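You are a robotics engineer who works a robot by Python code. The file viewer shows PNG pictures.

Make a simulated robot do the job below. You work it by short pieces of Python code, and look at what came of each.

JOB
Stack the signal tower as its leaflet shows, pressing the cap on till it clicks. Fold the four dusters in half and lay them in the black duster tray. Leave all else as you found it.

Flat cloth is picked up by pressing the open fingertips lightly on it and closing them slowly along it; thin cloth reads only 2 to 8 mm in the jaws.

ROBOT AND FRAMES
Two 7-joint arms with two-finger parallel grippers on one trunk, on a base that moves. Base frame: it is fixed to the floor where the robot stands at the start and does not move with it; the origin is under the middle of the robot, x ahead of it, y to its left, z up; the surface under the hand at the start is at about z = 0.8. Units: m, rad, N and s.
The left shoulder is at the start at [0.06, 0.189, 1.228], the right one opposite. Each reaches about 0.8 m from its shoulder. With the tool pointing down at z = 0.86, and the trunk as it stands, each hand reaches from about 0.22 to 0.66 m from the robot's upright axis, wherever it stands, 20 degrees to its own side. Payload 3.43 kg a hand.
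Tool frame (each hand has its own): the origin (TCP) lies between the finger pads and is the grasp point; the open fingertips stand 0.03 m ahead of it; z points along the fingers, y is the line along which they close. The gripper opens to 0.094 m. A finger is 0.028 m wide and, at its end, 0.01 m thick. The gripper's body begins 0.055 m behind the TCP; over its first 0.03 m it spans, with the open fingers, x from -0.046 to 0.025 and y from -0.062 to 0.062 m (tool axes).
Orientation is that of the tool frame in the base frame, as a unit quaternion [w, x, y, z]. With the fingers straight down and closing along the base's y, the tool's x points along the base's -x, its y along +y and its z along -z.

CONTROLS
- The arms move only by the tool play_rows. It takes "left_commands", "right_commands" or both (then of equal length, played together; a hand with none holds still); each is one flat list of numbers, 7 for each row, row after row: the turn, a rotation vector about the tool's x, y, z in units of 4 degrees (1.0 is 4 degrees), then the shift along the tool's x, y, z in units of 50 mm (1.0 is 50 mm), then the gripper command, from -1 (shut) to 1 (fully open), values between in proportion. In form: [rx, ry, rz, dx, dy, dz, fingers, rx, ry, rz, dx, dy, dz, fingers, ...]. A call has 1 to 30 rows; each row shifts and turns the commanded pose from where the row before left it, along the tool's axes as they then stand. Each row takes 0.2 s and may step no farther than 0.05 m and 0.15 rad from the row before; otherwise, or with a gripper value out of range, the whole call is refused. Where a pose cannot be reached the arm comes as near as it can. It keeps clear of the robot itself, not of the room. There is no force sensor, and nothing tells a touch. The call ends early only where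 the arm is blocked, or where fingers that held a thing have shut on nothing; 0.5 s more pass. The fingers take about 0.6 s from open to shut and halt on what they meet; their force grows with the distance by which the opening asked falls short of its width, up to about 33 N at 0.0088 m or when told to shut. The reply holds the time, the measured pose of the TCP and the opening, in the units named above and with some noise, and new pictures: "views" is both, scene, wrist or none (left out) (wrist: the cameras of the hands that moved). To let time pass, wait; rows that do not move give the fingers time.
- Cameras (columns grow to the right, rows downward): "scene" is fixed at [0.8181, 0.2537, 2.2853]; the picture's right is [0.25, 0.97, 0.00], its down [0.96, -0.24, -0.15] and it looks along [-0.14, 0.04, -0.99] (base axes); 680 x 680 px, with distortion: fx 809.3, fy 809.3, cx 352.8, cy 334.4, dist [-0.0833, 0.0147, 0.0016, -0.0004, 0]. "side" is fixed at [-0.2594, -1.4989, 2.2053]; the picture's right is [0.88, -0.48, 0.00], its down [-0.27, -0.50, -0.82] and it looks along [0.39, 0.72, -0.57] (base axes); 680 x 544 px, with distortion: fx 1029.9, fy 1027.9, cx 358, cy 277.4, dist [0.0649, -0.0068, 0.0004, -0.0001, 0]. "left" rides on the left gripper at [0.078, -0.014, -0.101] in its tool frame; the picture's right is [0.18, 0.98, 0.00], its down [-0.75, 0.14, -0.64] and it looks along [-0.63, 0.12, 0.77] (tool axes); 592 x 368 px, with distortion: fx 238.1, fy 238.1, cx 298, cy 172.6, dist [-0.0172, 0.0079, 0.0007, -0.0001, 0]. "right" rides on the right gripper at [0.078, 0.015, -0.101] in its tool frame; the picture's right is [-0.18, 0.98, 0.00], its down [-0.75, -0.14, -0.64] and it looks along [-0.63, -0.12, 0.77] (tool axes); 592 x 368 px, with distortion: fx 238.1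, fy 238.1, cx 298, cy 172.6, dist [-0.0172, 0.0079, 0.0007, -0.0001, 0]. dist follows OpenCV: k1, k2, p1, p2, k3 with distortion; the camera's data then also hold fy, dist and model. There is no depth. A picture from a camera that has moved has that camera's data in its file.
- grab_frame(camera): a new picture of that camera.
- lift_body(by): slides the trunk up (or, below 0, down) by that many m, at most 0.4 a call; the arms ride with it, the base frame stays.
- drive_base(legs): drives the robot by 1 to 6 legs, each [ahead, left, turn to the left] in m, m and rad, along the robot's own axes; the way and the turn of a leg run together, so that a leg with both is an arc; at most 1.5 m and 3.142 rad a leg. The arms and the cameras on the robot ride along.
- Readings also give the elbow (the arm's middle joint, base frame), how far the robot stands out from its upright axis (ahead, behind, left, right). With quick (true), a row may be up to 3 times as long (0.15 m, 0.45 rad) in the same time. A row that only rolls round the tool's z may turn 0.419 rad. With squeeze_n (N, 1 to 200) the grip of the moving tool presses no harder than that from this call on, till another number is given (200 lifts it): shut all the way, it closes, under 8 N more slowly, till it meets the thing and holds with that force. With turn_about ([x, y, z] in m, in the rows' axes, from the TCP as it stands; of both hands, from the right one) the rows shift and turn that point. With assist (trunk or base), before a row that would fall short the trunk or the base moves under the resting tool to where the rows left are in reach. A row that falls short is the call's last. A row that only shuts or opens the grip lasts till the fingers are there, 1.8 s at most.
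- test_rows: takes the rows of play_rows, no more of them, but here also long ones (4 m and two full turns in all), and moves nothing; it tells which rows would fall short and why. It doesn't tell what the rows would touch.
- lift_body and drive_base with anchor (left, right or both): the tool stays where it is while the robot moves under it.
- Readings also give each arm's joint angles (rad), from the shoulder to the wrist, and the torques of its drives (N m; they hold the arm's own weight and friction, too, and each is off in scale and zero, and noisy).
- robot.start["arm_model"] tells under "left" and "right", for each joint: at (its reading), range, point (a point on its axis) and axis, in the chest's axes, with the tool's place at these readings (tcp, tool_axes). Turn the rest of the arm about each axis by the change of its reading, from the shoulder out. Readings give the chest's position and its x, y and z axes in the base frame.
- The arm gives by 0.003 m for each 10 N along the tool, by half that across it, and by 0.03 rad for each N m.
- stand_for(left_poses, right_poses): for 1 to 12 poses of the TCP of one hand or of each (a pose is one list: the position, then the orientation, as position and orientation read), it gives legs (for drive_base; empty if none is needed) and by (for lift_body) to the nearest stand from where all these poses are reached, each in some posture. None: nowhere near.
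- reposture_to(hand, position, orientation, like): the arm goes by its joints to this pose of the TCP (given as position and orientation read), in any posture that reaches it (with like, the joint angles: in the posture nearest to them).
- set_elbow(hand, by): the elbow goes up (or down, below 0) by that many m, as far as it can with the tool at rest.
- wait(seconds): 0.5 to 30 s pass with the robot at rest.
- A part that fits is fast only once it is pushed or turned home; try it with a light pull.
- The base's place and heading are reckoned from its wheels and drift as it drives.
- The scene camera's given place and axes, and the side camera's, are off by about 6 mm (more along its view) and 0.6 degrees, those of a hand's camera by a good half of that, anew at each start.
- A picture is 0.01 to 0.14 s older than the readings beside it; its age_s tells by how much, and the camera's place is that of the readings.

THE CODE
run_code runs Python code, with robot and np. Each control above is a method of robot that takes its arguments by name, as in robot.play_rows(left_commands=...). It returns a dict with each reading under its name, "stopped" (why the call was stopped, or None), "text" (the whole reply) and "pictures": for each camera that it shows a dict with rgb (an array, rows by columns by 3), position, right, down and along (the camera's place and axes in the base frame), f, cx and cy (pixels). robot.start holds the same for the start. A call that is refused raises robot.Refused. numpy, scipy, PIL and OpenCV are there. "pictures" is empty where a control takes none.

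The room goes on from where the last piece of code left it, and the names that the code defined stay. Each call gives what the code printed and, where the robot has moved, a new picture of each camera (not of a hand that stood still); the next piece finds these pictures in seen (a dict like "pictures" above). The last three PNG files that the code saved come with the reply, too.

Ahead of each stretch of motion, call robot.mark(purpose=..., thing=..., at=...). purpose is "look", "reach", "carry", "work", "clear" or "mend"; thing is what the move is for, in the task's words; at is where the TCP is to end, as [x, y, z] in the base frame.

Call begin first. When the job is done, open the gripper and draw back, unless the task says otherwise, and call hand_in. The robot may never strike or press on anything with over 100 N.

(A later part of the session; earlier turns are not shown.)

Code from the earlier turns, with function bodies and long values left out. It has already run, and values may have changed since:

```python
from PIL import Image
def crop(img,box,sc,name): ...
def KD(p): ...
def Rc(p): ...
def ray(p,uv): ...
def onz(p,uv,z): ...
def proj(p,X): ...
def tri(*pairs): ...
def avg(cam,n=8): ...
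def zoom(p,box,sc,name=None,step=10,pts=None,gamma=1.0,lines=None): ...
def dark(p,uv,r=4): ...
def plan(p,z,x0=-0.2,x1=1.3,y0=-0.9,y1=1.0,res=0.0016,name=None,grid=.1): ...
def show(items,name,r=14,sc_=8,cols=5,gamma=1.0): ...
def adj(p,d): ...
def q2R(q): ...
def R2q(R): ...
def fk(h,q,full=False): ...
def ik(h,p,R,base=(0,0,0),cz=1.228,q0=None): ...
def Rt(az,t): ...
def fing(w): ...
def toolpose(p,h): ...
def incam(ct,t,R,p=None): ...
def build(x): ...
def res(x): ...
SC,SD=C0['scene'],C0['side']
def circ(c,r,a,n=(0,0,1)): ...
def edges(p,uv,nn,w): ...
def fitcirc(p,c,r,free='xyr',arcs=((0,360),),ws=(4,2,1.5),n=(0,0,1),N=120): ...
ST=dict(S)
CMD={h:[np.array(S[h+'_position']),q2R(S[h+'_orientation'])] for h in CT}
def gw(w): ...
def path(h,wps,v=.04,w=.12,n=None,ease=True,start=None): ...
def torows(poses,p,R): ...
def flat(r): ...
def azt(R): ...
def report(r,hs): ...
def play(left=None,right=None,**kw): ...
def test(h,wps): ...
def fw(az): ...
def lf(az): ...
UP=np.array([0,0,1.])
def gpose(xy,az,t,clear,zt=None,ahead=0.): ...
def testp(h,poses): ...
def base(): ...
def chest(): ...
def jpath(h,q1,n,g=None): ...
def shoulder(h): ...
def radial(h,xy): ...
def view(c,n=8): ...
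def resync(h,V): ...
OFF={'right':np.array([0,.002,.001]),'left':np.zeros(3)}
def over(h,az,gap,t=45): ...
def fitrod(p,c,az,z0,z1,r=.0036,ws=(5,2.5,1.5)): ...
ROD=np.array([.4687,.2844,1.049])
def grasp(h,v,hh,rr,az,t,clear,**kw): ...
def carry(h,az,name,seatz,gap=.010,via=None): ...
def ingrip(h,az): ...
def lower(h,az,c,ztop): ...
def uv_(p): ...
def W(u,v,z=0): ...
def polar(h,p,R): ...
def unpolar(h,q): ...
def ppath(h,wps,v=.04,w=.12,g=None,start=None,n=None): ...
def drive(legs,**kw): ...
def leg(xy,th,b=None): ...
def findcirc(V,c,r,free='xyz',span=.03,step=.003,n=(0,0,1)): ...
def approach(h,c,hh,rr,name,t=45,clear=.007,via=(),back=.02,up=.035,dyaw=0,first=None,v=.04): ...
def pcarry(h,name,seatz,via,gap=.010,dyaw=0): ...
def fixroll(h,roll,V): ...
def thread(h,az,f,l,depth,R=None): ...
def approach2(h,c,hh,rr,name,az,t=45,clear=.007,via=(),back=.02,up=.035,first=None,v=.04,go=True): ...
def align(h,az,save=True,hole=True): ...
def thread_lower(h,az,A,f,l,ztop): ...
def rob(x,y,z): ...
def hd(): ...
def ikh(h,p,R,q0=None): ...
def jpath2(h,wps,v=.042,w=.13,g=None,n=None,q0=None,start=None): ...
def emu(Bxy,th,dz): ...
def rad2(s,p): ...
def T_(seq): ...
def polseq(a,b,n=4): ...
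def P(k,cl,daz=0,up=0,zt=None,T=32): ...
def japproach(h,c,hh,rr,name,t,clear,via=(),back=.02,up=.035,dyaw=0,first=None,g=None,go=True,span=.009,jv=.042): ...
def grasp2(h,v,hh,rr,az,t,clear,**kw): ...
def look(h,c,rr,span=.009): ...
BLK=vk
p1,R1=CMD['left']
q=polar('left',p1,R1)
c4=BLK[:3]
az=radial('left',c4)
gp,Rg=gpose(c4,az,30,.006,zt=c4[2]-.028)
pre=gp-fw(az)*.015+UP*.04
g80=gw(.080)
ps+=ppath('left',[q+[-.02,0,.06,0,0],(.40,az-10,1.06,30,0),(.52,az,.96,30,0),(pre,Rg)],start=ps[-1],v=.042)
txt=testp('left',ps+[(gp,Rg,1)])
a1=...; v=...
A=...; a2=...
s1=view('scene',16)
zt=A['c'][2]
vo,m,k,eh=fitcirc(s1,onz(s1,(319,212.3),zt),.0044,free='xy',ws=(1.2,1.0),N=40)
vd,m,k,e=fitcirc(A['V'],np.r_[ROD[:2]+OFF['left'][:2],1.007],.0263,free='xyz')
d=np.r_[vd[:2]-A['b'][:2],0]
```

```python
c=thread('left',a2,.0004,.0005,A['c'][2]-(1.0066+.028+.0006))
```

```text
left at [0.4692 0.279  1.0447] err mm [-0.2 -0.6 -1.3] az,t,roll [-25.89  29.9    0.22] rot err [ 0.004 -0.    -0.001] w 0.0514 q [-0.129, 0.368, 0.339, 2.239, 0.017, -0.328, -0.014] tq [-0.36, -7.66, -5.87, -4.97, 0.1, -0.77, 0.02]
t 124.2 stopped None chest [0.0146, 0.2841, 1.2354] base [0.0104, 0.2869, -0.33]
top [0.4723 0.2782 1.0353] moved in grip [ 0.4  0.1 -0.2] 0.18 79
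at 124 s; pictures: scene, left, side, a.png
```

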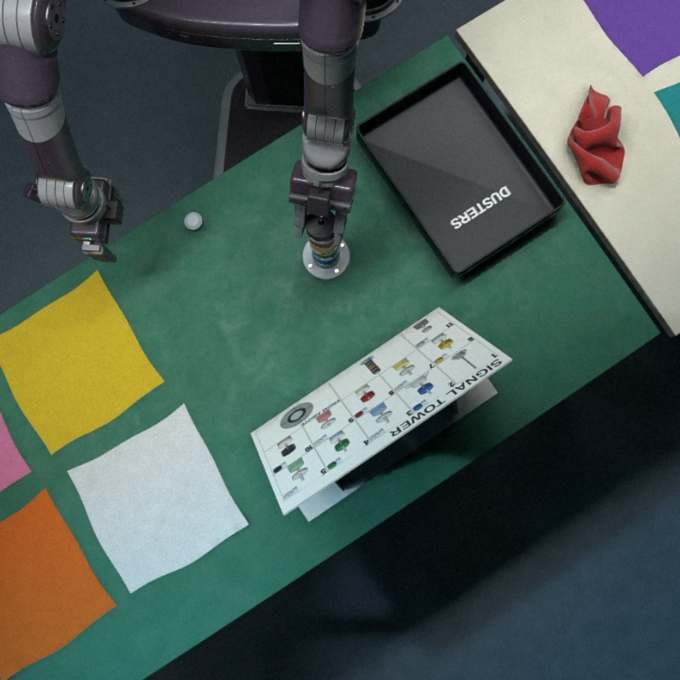

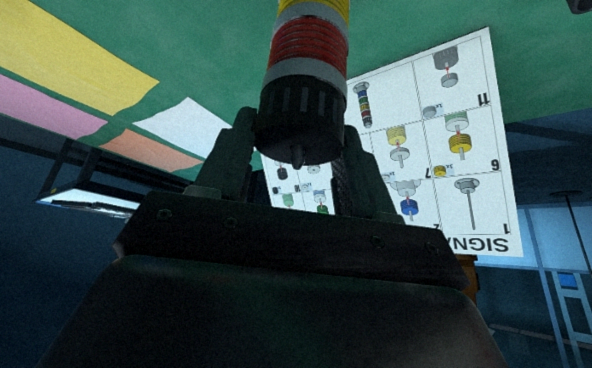

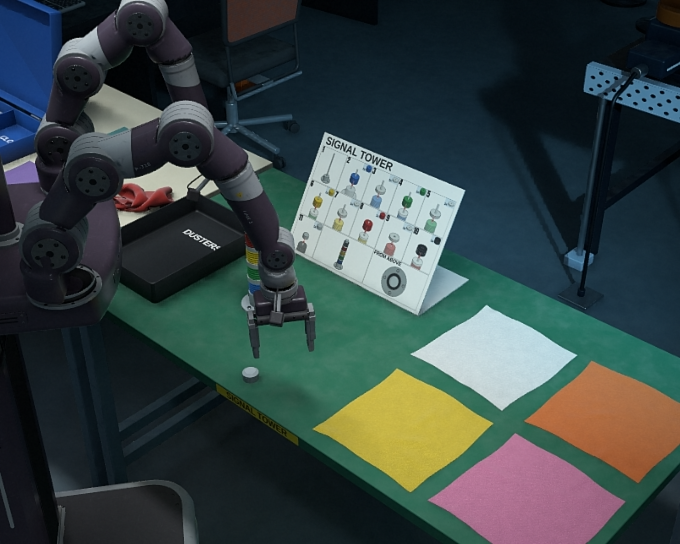

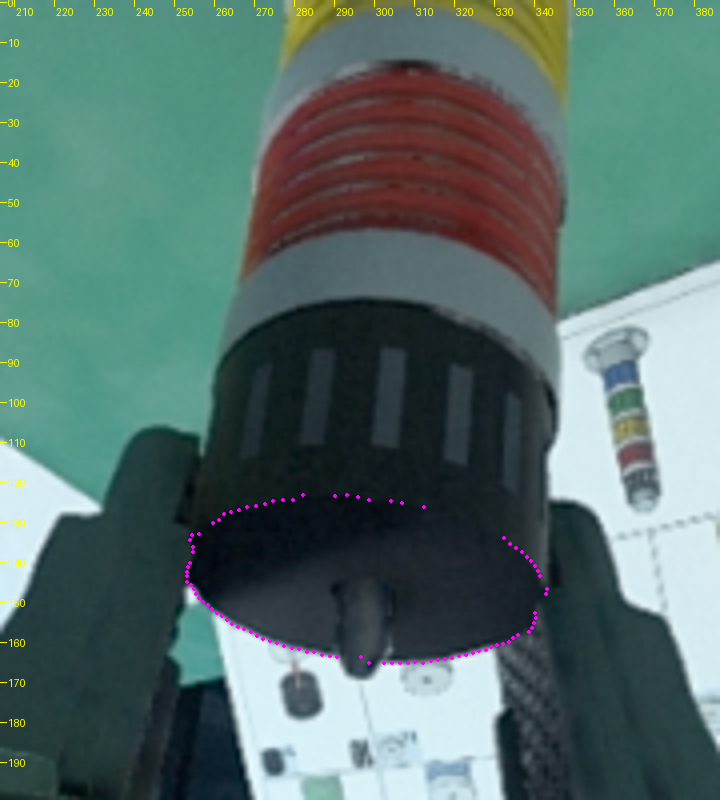

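```python
VR=view('right'); azR=azt(VR['R'])[0]; CMD['right']=[VR['t'].copy(),Rt(azR,0)]
cC=np.array([.3361,.0623,.8114]); Rv=Rt(azR,0)
gC=np.r_[cC[:2],.796+.0045+.03]; preC=gC+UP*.035
OFF['right']=np.array([-.001,.001,.001])
for dz_ in (0,.06,.1):
    tp=np.r_[ROD[:2],1.095]-UP*dz_
    print(dz_,testp('right',[(preC,Rv,1),(gC,Rv,1),(gC+UP*.12,Rv,1),((gC+tp)/2*[1,1,0]+UP*tp[2],Rv,1),(tp,Rv,1),(tp-UP*.04,Rv,1)]))
p1,R1=CMD['left']
pkL=rob(.44,.32,1.03); RL=Rt(hd()-90,0)
pl=[(p1,R1,g80)]; pl+=jpath2('left',[(p1-fw(a2)*.015+UP*.06,R1),(rob(.44,.26,1.09),Rt(hd()-45,0)),(pkL,RL)],start=pl[-1],g=gw(.07))
print([(tuple(uv_(p[0])),round(p[0][2],3)) for p in pl]); print(testp('left',pl),len(pl))
```

```text
0 right hand would fall short: row 5, 6 (row 5: the arm would meet the other arm; short by 0.054 m and 0.0 rad; no clear posture reaches the last pose from here; it does with the base 0.071 m ahead and 0.071 to the left; it does with the tool turned by [0.227, 0.122, 0.0] rad about the base axes; with assist the robot looks for a place from which the rows are in reach)
0.06 right hand would fall short: row 6 (row 6: the arm would meet the other arm; short by 0.037 m and 0.0 rad; the last pose is in reach with the trunk moved by -0.05 m; with assist the robot looks for a place from which the rows are in reach)
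0.1 right hand would fall short: row 5, 6 (row 5: the arm would meet the other arm; short by 0.083 m and 0.0 rad; no clear posture reaches the last pose from here; it does with the base 0.0 m ahead and 0.1 to the left; it does with the tool turned by [0.471, 0.227, 0.0] rad about the base axes; with assist the robot looks for a place from which the rows are in reach)
q [ 0.34  0.65  0.14  1.82  0.    0.53 -1.91]
[((0.534, 0.114), 1.046), ((0.531, 0.117), 1.073), ((0.525, 0.124), 1.105), ((0.522, 0.131), 1.106), ((0.529, 0.14), 1.104), ((0.543, 0.151), 1.103), ((0.559, 0.163), 1.103), ((0.576, 0.176), 1.101), ((0.592, 0.189), 1.098), ((0.604, 0.201), 1.094), ((0.613, 0.209), 1.087), ((0.62, 0.218), 1.079), ((0.626, 0.226), 1.071), ((0.632, 0.233), 1.063), ((0.637, 0.24), 1.054), ((0.641, 0.246), 1.045), ((0.644, 0.251), 1.035), ((0.646, 0.253), 1.03)]
every row is in reach 18
at 124 s; pictures: scene, side
```

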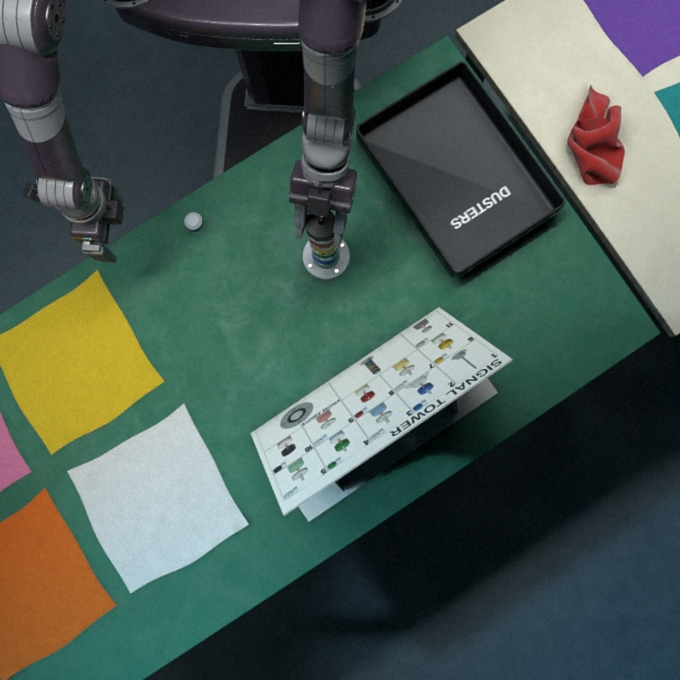

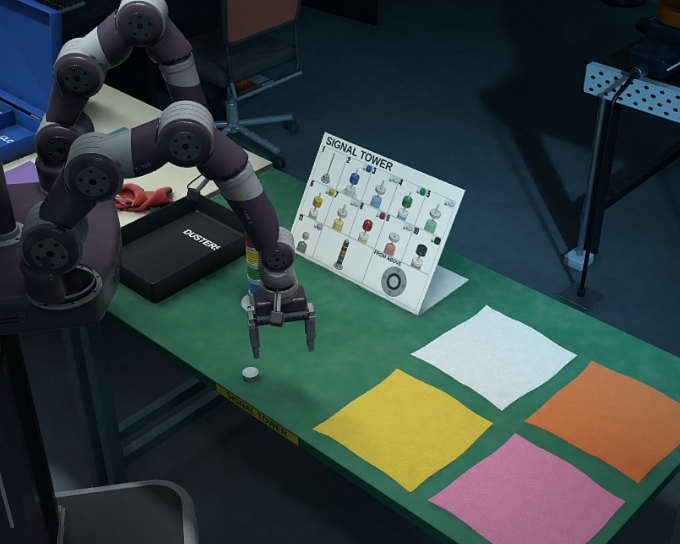

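```python
pr=[(CMD['right'][0],Rv,1.)]*6+path('right',[(preC,Rv,gw(.065))],n=12)
t_=robot.test_rows(left_commands=flat(torows(pl,*CMD['left'])),right_commands=flat(torows(pr,*CMD['right'])))['text']; print(t_,len(pr),len(pl))
if t_.startswith('every'):
    robot.mark(purpose='reach',thing='cap',at=list(gC))
    play(left=pl,right=pr)
    V=view('right',12)
    v,m,n,e=findcirc(V,cC,.0171,span=.008,step=.001); print('rim',v,m,n)
    vt,m,n,e2=fitcirc(V,v[:3]+UP*.003,.0112,free='xyz',ws=(2.5,1.5)); print('top',vt,m,n)
    vb,m,n,e3=fitcirc(V,v[:3]-UP*.015,.0171,free='z',arcs=((azR+130,azR+230),),ws=(3,1.5)); print('bottom',vb,m,n)
    u=proj(V,v[:3]); zoom(V,(int(u[0])-60,max(0,int(u[1])-60),int(u[0])+60,int(u[1])+50),7,'a.png',10,pts=np.vstack([e,e2,e3]),gamma=.7)
    for dz_ in (0,.06,.1):
        tp=np.r_[ROD[:2],1.095]-UP*dz_
        print(dz_,testp('right',[(gC,Rv,1),(gC+UP*.12,Rv,1),((gC+tp)/2*[1,1,0]+UP*tp[2],Rv,1),(tp,Rv,1),(tp-UP*.04,Rv,1)]))
```

```text
every row is in reach 18 18
left at [0.53   0.4466 1.0291] err mm [-0.4 -0.5 -0.9] az,t,roll [-108.55    0.      0.  ] rot err [0.    0.    0.006] w 0.0714 q [0.333, 0.632, 0.157, 1.824, 0.0, 0.527, -1.902] tq [0.08, -10.2, -6.89, -5.56, 0.05, 0.0, 0.07]
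right at [0.3373 0.063  0.8663] err mm [1.2 0.7 0.8] az,t,roll [71.52  0.03 -0.16] rot err [-0.    -0.003 -0.001] w 0.0659 q [-0.255, 0.803, 0.586, 1.695, 0.007, 0.054, -1.326] tq [-0.04, -12.06, -7.57, -0.98, 0.11, -0.16, -0.09]
t 129.2 stopped None chest [0.0152, 0.2848, 1.2355] base [0.0104, 0.2869, -0.33]
rim [0.3359 0.0602 0.8109 0.0171] 0.07487067550212204 120
top [0.3361 0.0605 0.8149 0.0112] 0.06413271141572871 120
bottom [0.3359 0.0602 0.7958 0.0171] 0.16732637827484637 19
0 every row is in reach
0.06 every row is in reach
0.1 every row is in reach
at 129 s; pictures: scene, right, left, side, a.png
```

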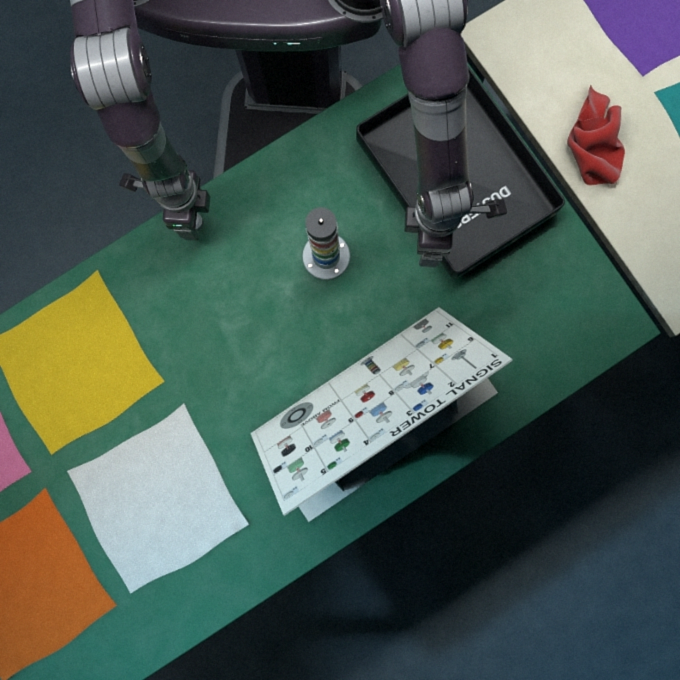

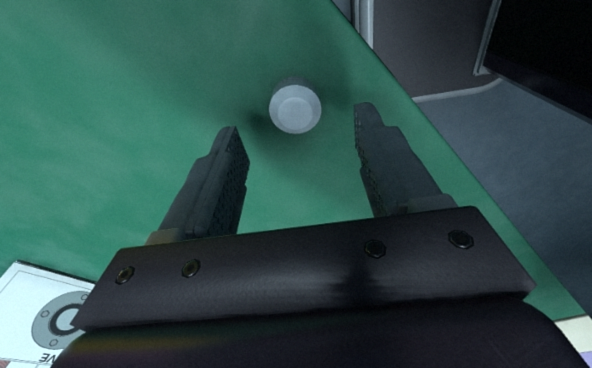

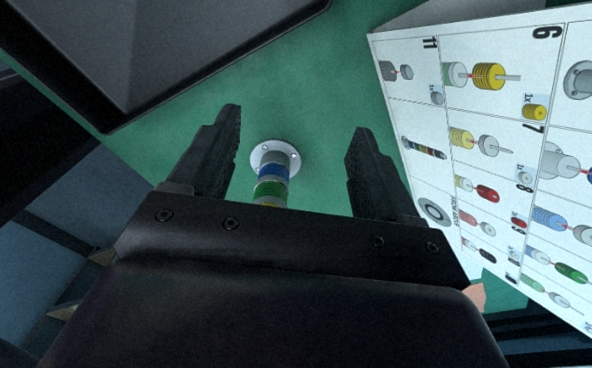

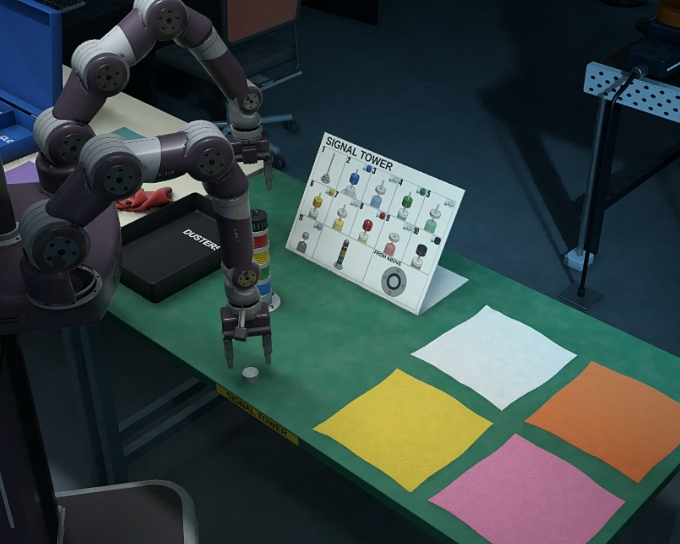

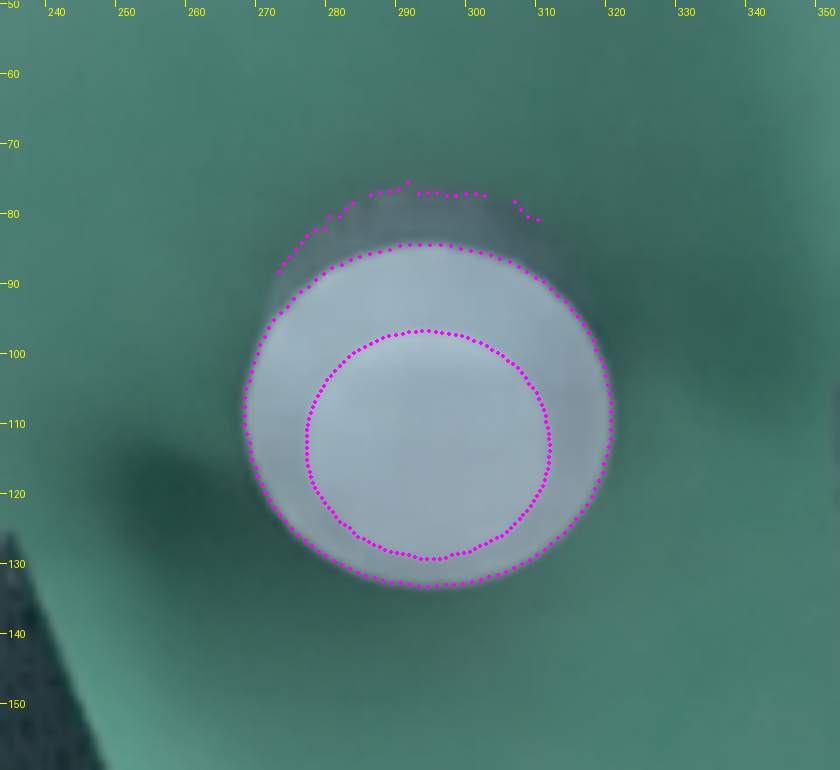

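```python
def lift(by,**kw):
    z0=ST['chest position'][2]; r=robot.lift_body(by=by,**kw); dzz=r['chest position'][2]-z0
    if not kw:
        for h in CMD: CMD[h][0]=CMD[h][0]+UP*dzz
    if r['stopped']: print(r['text'])
    report(r,['left','right']); return r
CMD['right'][0]=V['t'].copy()
cc=(v[:2]+vt[:2])/2; gC=np.r_[cc,vb[2]+.0045+.03]
ps=path('right',[(gC,Rv)],v=.02); play(right=ps+[(gC,Rv,-1.)])
V=view('right',12)
v,m,n,e=fitcirc(V,v[:3],.0171,free='xyz',ws=(3,1.5)); vt,m2,n2,e2=fitcirc(V,vt[:3],.0112,free='xyz',ws=(2.5,1.5)); print(v,m,n,vt,m2,n2)
CAP=dict(rim=V['R'].T@(v[:3]-V['t']),top=V['R'].T@(vt[:3]-V['t'])); print(CAP)
if .028<ST['right_gripper_width']<.037:
    rodT=ROD+[-.002,-.001,.001]
    top=rodT+UP*(.012+.0151)-Rv@CAP['rim']
    robot.mark(purpose='carry',thing='cap',at=list(top-UP*.025))
    lift(.08)
    p0=CMD['right'][0]; mid=p0+(top-p0)*[.45,.45,0]; mid[2]=top[2]-.005
    ps=path('right',[(mid,Rv),(top,Rv)]); txt=testp('right',ps); print(txt,[(tuple(uv_(p[0])),round(p[0][2],3)) for p in ps])
    if txt.startswith('every'): play(right=ps)
```

```text
right at [0.3363 0.0587 0.8308] err mm [ 0.3 -1.6  0.5] az,t,roll [71.45  0.05 -0.32] rot err [-0.001 -0.006 -0.002] w 0.0329 q [-0.241, 0.89, 0.6, 1.628, -0.003, 0.016, -1.33] tq [-0.3, -12.09, -7.28, -1.14, 0.13, -0.07, -0.05]
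t 130.7 stopped None chest [0.0152, 0.285, 1.2277] base [0.0104, 0.2869, -0.33]
[0.3361 0.0598 0.8115 0.0171] 0.08959407930498145 92 [0.3375 0.0623 0.8132 0.0112] 0.2555447394470871 82
{'rim': array([-0.    , -0.0002,  0.0186]), 'top': array([-0.0028, -0.0007,  0.0169])}
left at [0.5304 0.446  1.1083] err mm [ 0.  -1.1 -1. ] az,t,roll [-108.55    0.      0.  ] rot err [0.    0.    0.006] w 0.0714 q [0.332, 0.616, 0.148, 1.829, 0.0, 0.546, -1.901] tq [0.07, -10.44, -6.99, -5.39, 0.07, 0.09, 0.0]
right at [0.3368 0.0592 0.9102] err mm [ 0.8 -1.1  0.6] az,t,roll [71.45  0.15 -0.39] rot err [ 0.    -0.007 -0.002] w 0.0329 q [-0.243, 0.881, 0.613, 1.621, -0.003, 0.017, -1.328] tq [-0.03, -12.44, -7.57, -0.79, 0.05, 0.02, -0.05]
t 132.3 stopped None chest [0.0156, 0.2848, 1.307] base [0.0104, 0.2869, -0.33]
every row is in reach [((0.342, -0.047), 0.935), ((0.352, -0.038), 0.979), ((0.366, -0.026), 1.018), ((0.381, -0.013), 1.05), ((0.398, 0.002), 1.073), ((0.416, 0.018), 1.087), ((0.436, 0.036), 1.09), ((0.46, 0.056), 1.092), ((0.488, 0.081), 1.093), ((0.518, 0.107), 1.094), ((0.532, 0.119), 1.094)]
right at [0.4654 0.2828 1.0959] err mm [-0.3 -1.   1.7] az,t,roll [71.45  0.15 -0.39] rot err [ 0.    -0.007 -0.002] w 0.0329 q [-0.735, 0.871, 0.141, 1.328, -0.005, 0.792, -0.836] tq [0.12, -14.63, -10.48, -4.4, 0.07, -0.04, -0.01]
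t 135.0 stopped None chest [0.0153, 0.2854, 1.3083] base [0.0104, 0.2869, -0.33]
at 135 s; pictures: scene, right, left, side
```

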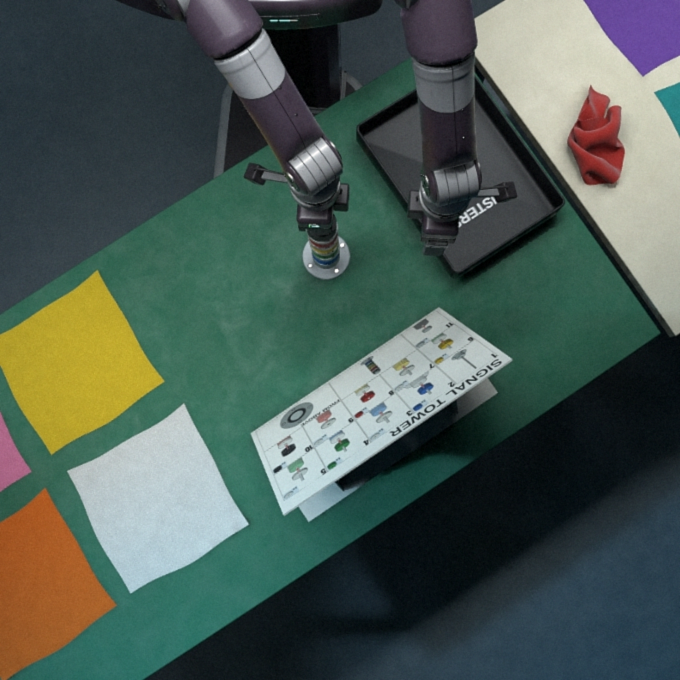

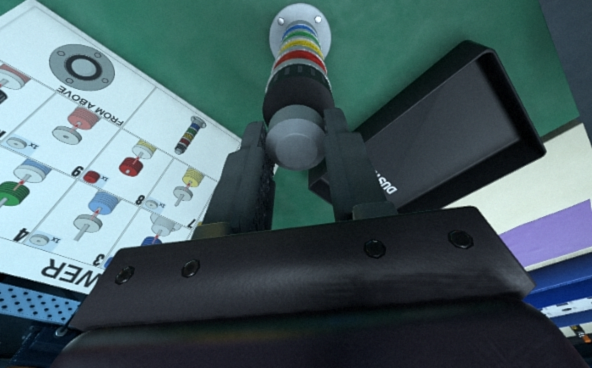

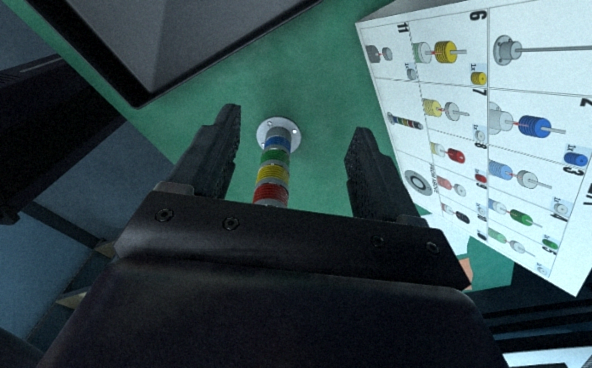

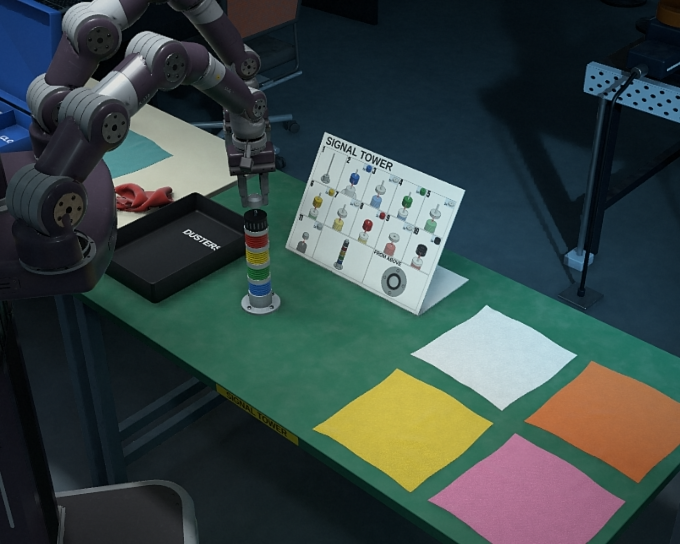

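```python
V=view('right',16); d1=view('side',16)
cr=V['t']+V['R']@CAP['rim']
v,m,n,e=fitcirc(V,cr,.0171,free='xyz',ws=(2,1.2)); print('cap rim',v,m,n,cr)
vf,m,n,ef=findcirc(V,np.array([.466,.283,.803]),.0444,free='xyz',span=.008,step=.002); print('flange',vf,m,n)
arc=((azR+85,azR+275),)
vk,m,n,ek=fitcirc(V,np.r_[vf[:2],1.036],.0253,free='xy',arcs=arc,ws=(4,2,1.2)); print('black top, z fixed',vk,m,n)
vk2,m,n,ek2=fitcirc(V,vk[:3],.0253,free='xyz',arcs=((azR+60,azR+300),),ws=(1.5,1.2)); print('black top free',vk2,m,n)
zoom(V,(235,0,365,185),6,'a.png',10,pts=np.vstack([e,ef,ek2]),gamma=.55)
zoom(d1,(230,180,285,245),14,'b.png',5,gamma=.55,pts=proj(SD,[ROD,np.r_[ROD[:2],1.035]]))
```

```text
cap rim [0.4653 0.2836 1.0767 0.0171] 0.15000394960467028 99 [0.4652 0.2834 1.0769]
flange [0.4629 0.2853 0.801  0.0444] 0.08870376581128447 91
black top, z fixed [0.4647 0.2846 1.036  0.0253] 0.20132693074057695 34
black top free [0.4652 0.2858 1.0317 0.0253] 0.12992917734756057 53
at 135 s; pictures: a.png, b.png
```

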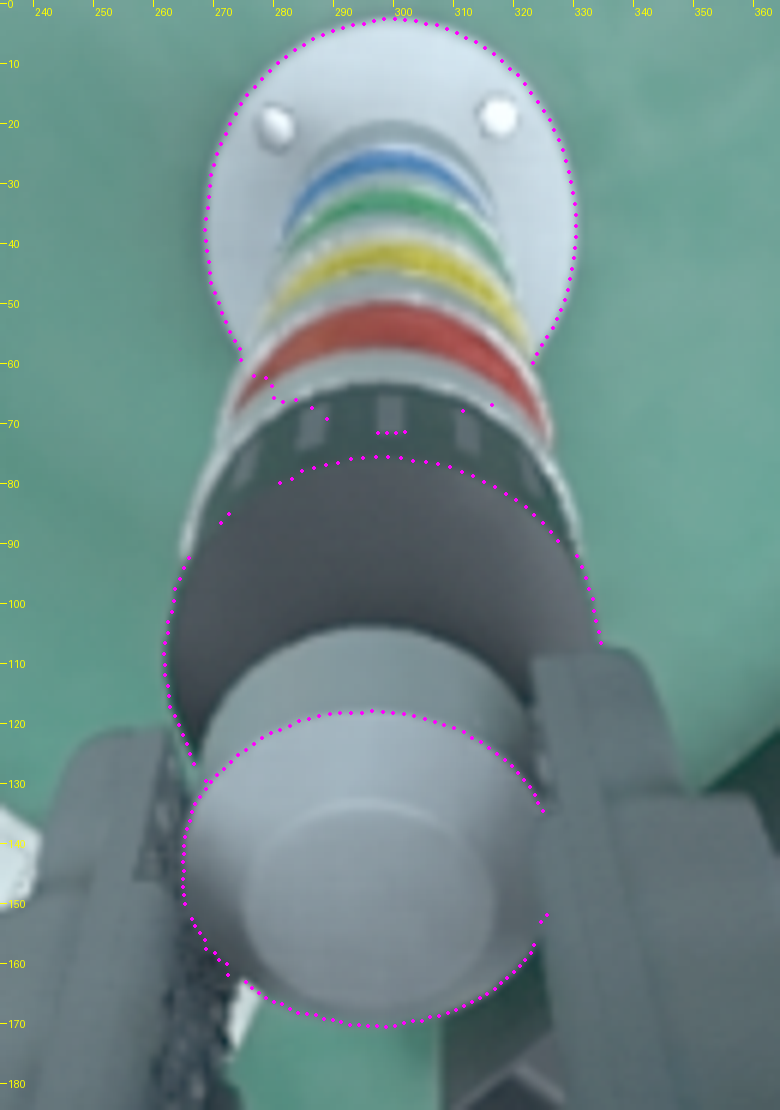

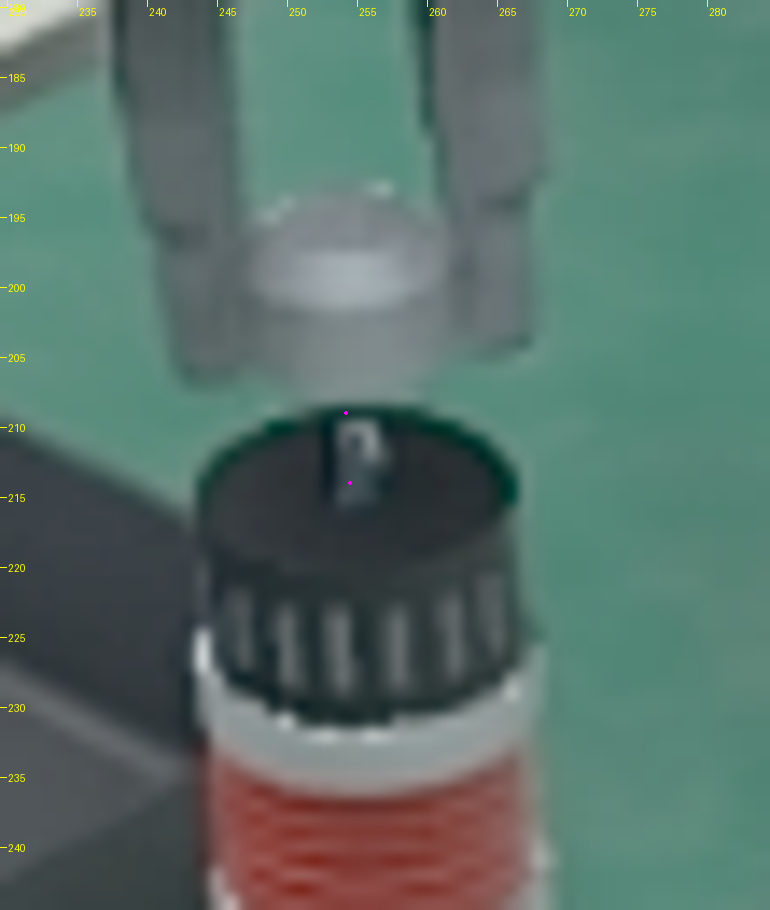

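```python
CMD['right'][0]=V['t'].copy(); p0=V['t']+[-.0005,.0014,0]; z0cap=v[2]; zt0=V['t'][2]
robot.mark(purpose='work',thing='cap',at=list(p0-UP*.027))
def capstate(name='a.png'):
    V=view('right',12); d1=view('side',16)
    cr=V['t']+V['R']@CAP['rim']; v,m,n,e=fitcirc(V,cr,.0171,free='xyz',ws=(2.5,1.2))
    print('tcp',V['t'],'cmd-meas mm',np.round((CMD['right'][0]-V['t'])*1e3,1),'cap bottom z',round(v[2]-.0151,4),'slip',np.round((v[:3]-cr)*1e3,1),round(m,2))
    a=zoom(V,(235,40,365,185),5,None,10,pts=e,gamma=.55); b=zoom(d1,(230,185,285,240),13,None,5,gamma=.55)
    o=Image.new('RGB',(1370,725));o.paste(a,(0,0));o.paste(b,(650,0));o.save(name); return V,v
play(right=[(p0-UP*z,Rv,-1.) for z in(.003,.008,.012,.016,.019,.022,.0245)])
V,v=capstate()
```

```text
right at [0.4652 0.2843 1.0718] err mm [ 0.9 -0.6  0.8] az,t,roll [71.45  0.15 -0.39] rot err [ 0.    -0.007 -0.002] w 0.0329 q [-0.738, 0.916, 0.157, 1.309, -0.007, 0.75, -0.833] tq [0.22, -15.07, -10.24, -3.76, -0.03, -0.15, -0.08]
t 136.7 stopped None chest [0.0156, 0.2859, 1.3083] base [0.0104, 0.2869, -0.33]
tcp [0.4648 0.2854 1.0714] cmd-meas mm [-0.4 -0.5 -0.4] cap bottom z 1.0374 slip [ 0.1  0.2 -0.4] 0.16
at 137 s; pictures: scene, right, side, a.png
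```

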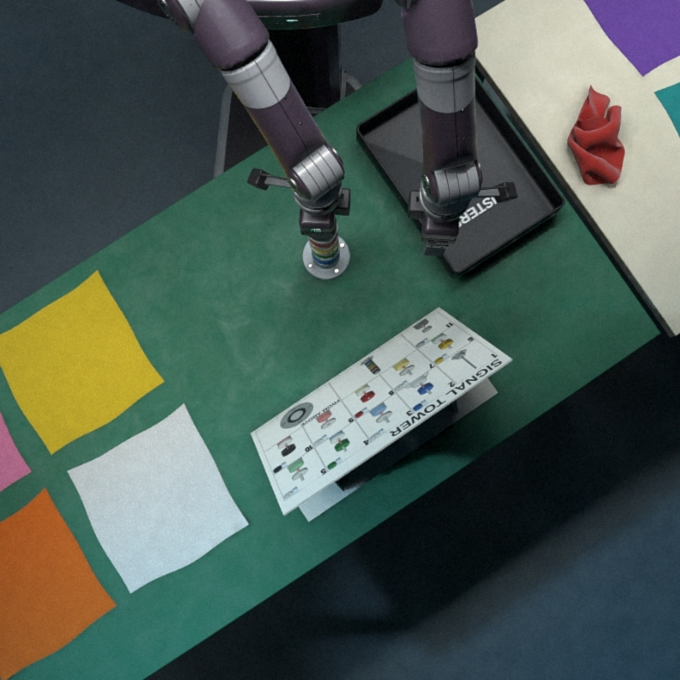

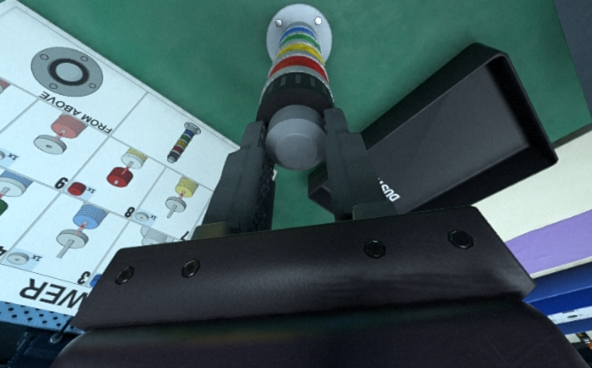

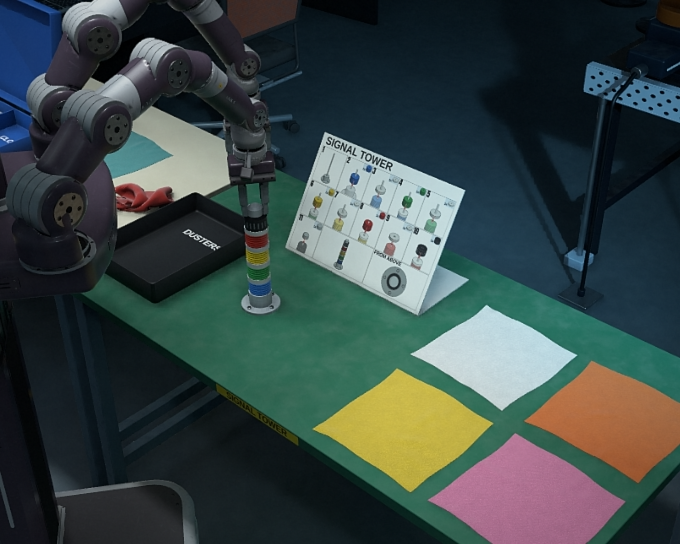

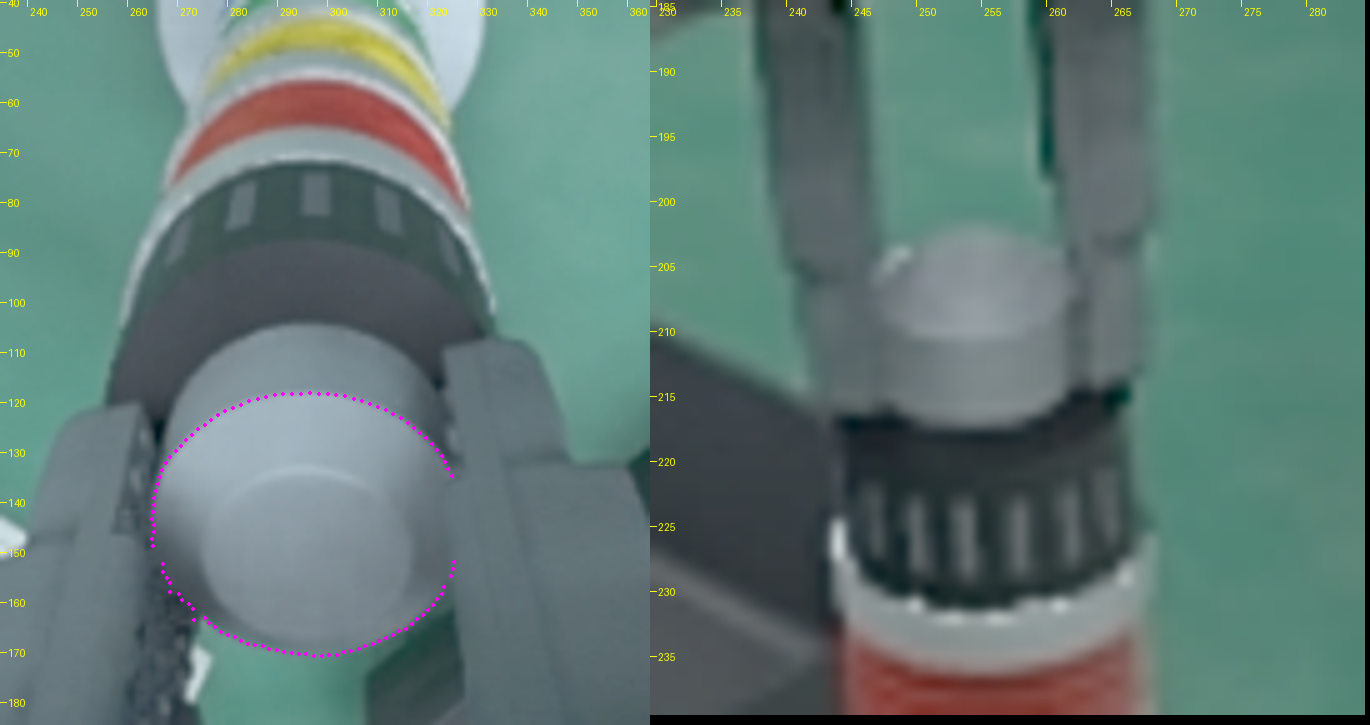

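```python
tq0=np.array(ST['right_joint torques'])
p1=CMD['right'][0].copy()
play(right=[(p1-UP*z,Rv,-1.) for z in(.002,.004,.006,.008)])
V,v=capstate()
def force(h,dt):
    q=np.array(ST[h+'_joint angles']); J=np.array([(fk(h,q+1e-4*np.eye(7)[i])[0]-fk(h,q)[0])/1e-4 for i in range(7)]); return J[:,2], (J[:,2]@dt)/(J[:,2]@J[:,2])
print(force('right',np.array(ST['right_joint torques'])-tq0))
```

```text
right at [0.4652 0.2851 1.0696] err mm [0.9 0.2 6.6] az,t,roll [71.45  0.08 -0.48] rot err [-0.001 -0.008 -0.002] w 0.0329 q [-0.737, 0.927, 0.157, 1.299, -0.005, 0.75, -0.834] tq [1.29, -9.72, -6.48, -2.31, -0.23, -0.69, -0.05]
t 137.9 stopped None chest [0.0134, 0.2864, 1.3084] base [0.0103, 0.2869, -0.33]
tcp [0.4648 0.2859 1.069 ] cmd-meas mm [-0.4 -1.  -6. ] cap bottom z 1.0349 slip [ 0.2  0.3 -0.5] 0.12
(array([-0.    , -0.497 , -0.3702, -0.2137, -0.0005, -0.0022,  0.    ]), -10.145202015541287)
at 138 s; pictures: scene, side, a.png
```

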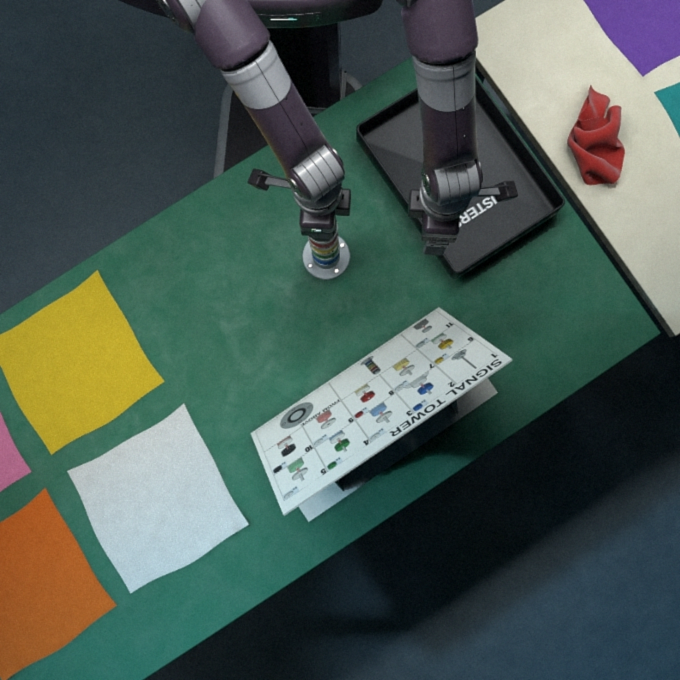

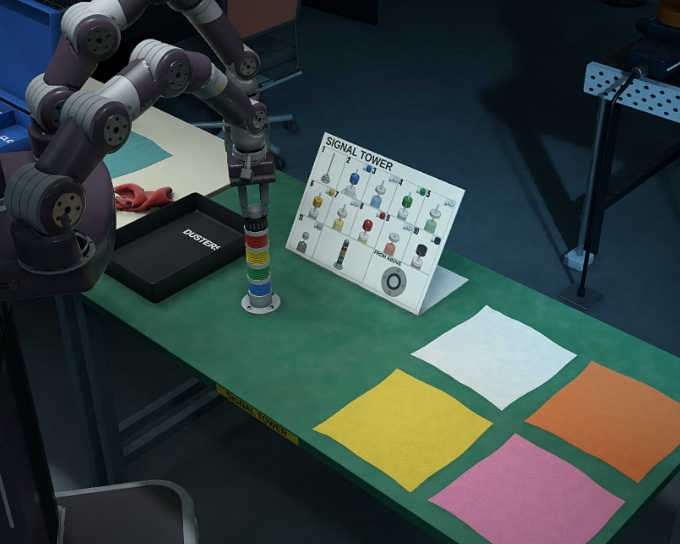

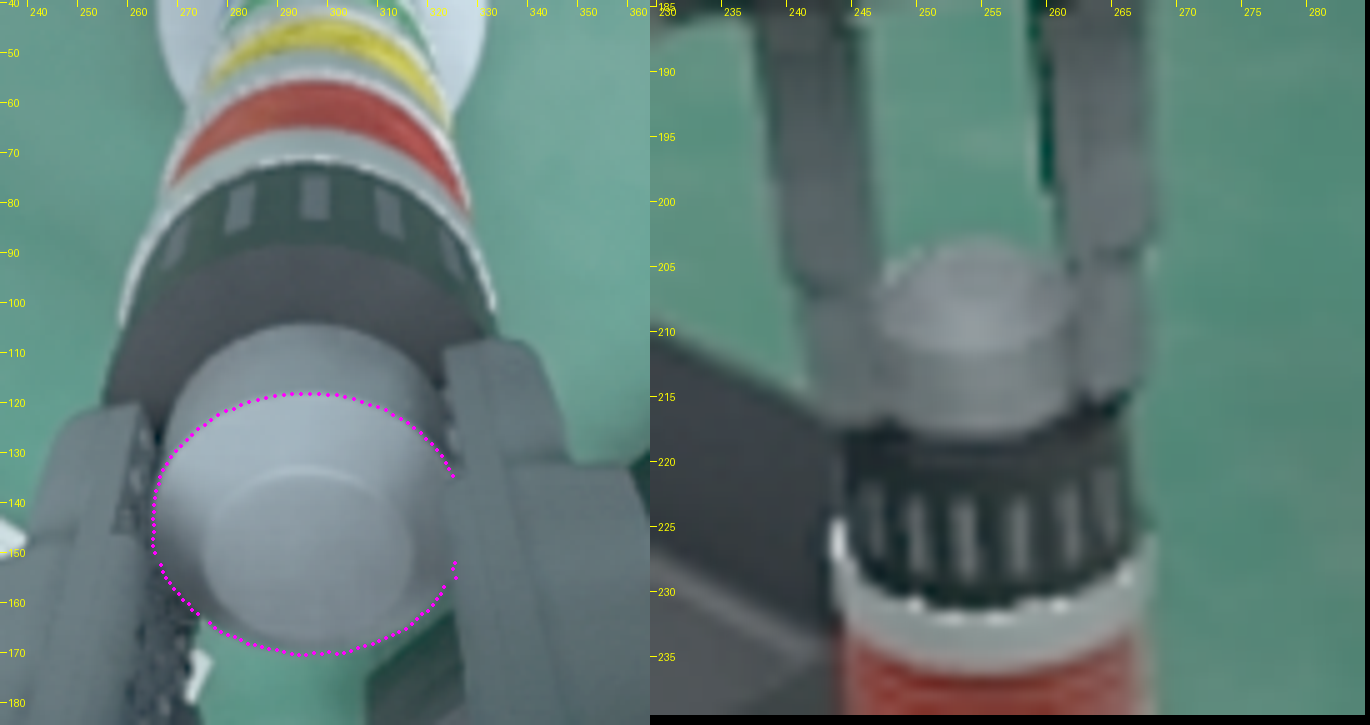

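```python
Va=V
play(right=[(p1-UP*z,Rv,-1.) for z in(.0105,.013,.0155)])
V,v=capstate(); print(force('right',np.array(ST['right_joint torques'])-tq0))
```

```text
right at [0.4651 0.2851 1.0695] err mm [ 0.8  0.2 14. ] az,t,roll [71.61  0.24 -0.45] rot err [ 0.001 -0.009  0.   ] w 0.0329 q [-0.737, 0.934, 0.155, 1.29, -0.005, 0.754, -0.836] tq [0.73, -2.57, -0.45, -0.08, 0.19, -1.27, -0.1]
t 138.7 stopped None chest [0.0121, 0.2853, 1.3087] base [0.0103, 0.2869, -0.332]
tcp [0.4648 0.2859 1.069 ] cmd-meas mm [ -0.4  -1.  -13.5] cap bottom z 1.0349 slip [ 0.1  0.3 -0.4] 0.13
(array([-0.    , -0.4985, -0.3711, -0.2144, -0.0005, -0.0022,  0.    ]), -24.6433306542374)
at 139 s; pictures: scene, side, a.png
```

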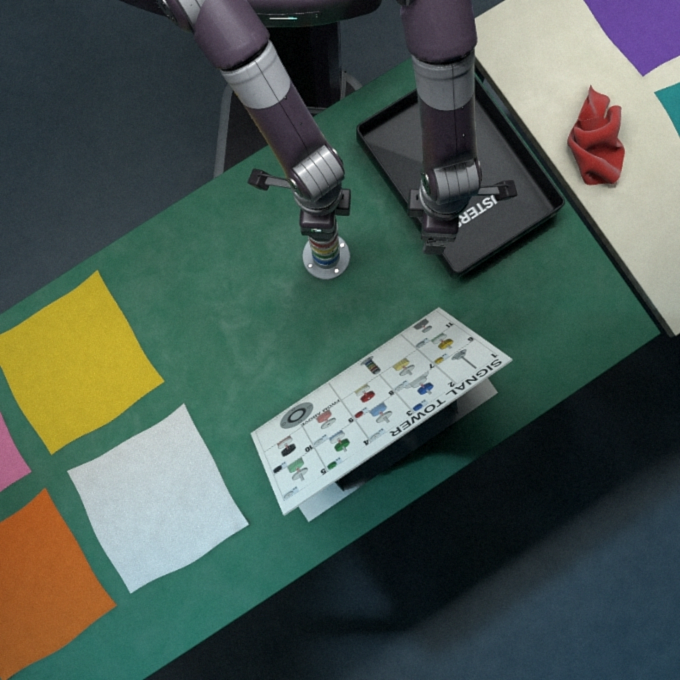

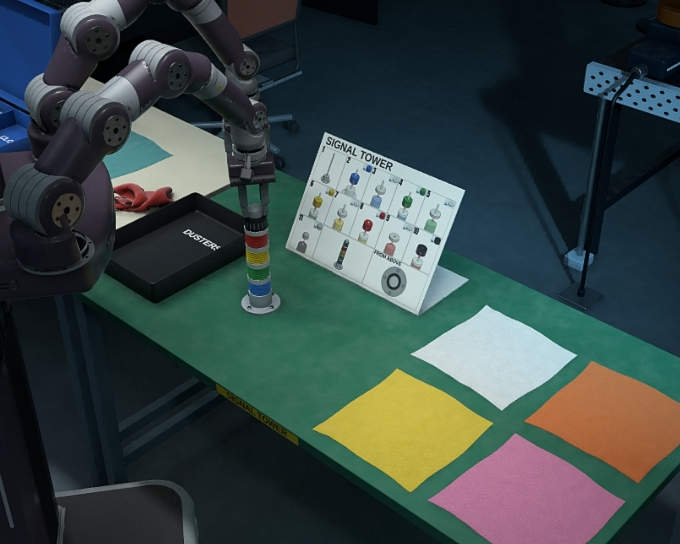

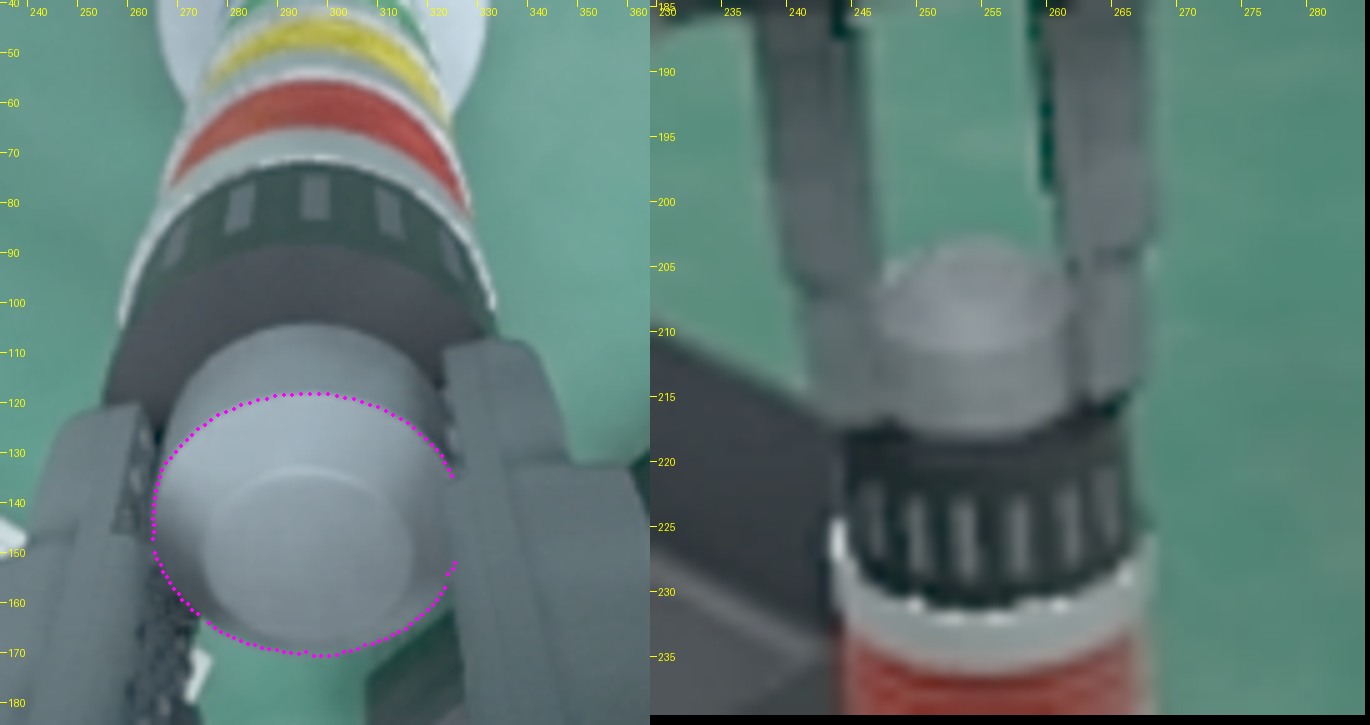

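```python
zs=V['t'][2]; pc=CMD['right'][0].copy()
play(right=[(np.r_[pc[:2],z],Rv,-1.) for z in(zs-.007,zs-.002,zs+.001,zs+.003)])
V,v=capstate(); print(force('right',np.array(ST['right_joint torques'])-tq0))
```

```text
right at [0.4652 0.2851 1.0696] err mm [ 0.9  0.2 -2.4] az,t,roll [71.61  0.14 -0.39] rot err [ 0.    -0.007  0.   ] w 0.0329 q [-0.737, 0.915, 0.162, 1.311, -0.003, 0.744, -0.836] tq [1.87, -18.4, -12.4, -4.53, -0.37, 0.38, 0.02]
t 139.7 stopped None chest [0.0165, 0.2868, 1.308] base [0.0104, 0.287, -0.33]
tcp [0.4649 0.2858 1.0691] cmd-meas mm [-0.5 -0.9  2.9] cap bottom z 1.035 slip [ 0.2  0.3 -0.4] 0.15
(array([-0.    , -0.4948, -0.3692, -0.213 , -0.0003, -0.0024,  0.    ]), 6.113911572687848)
at 140 s; pictures: scene, side, a.png
```

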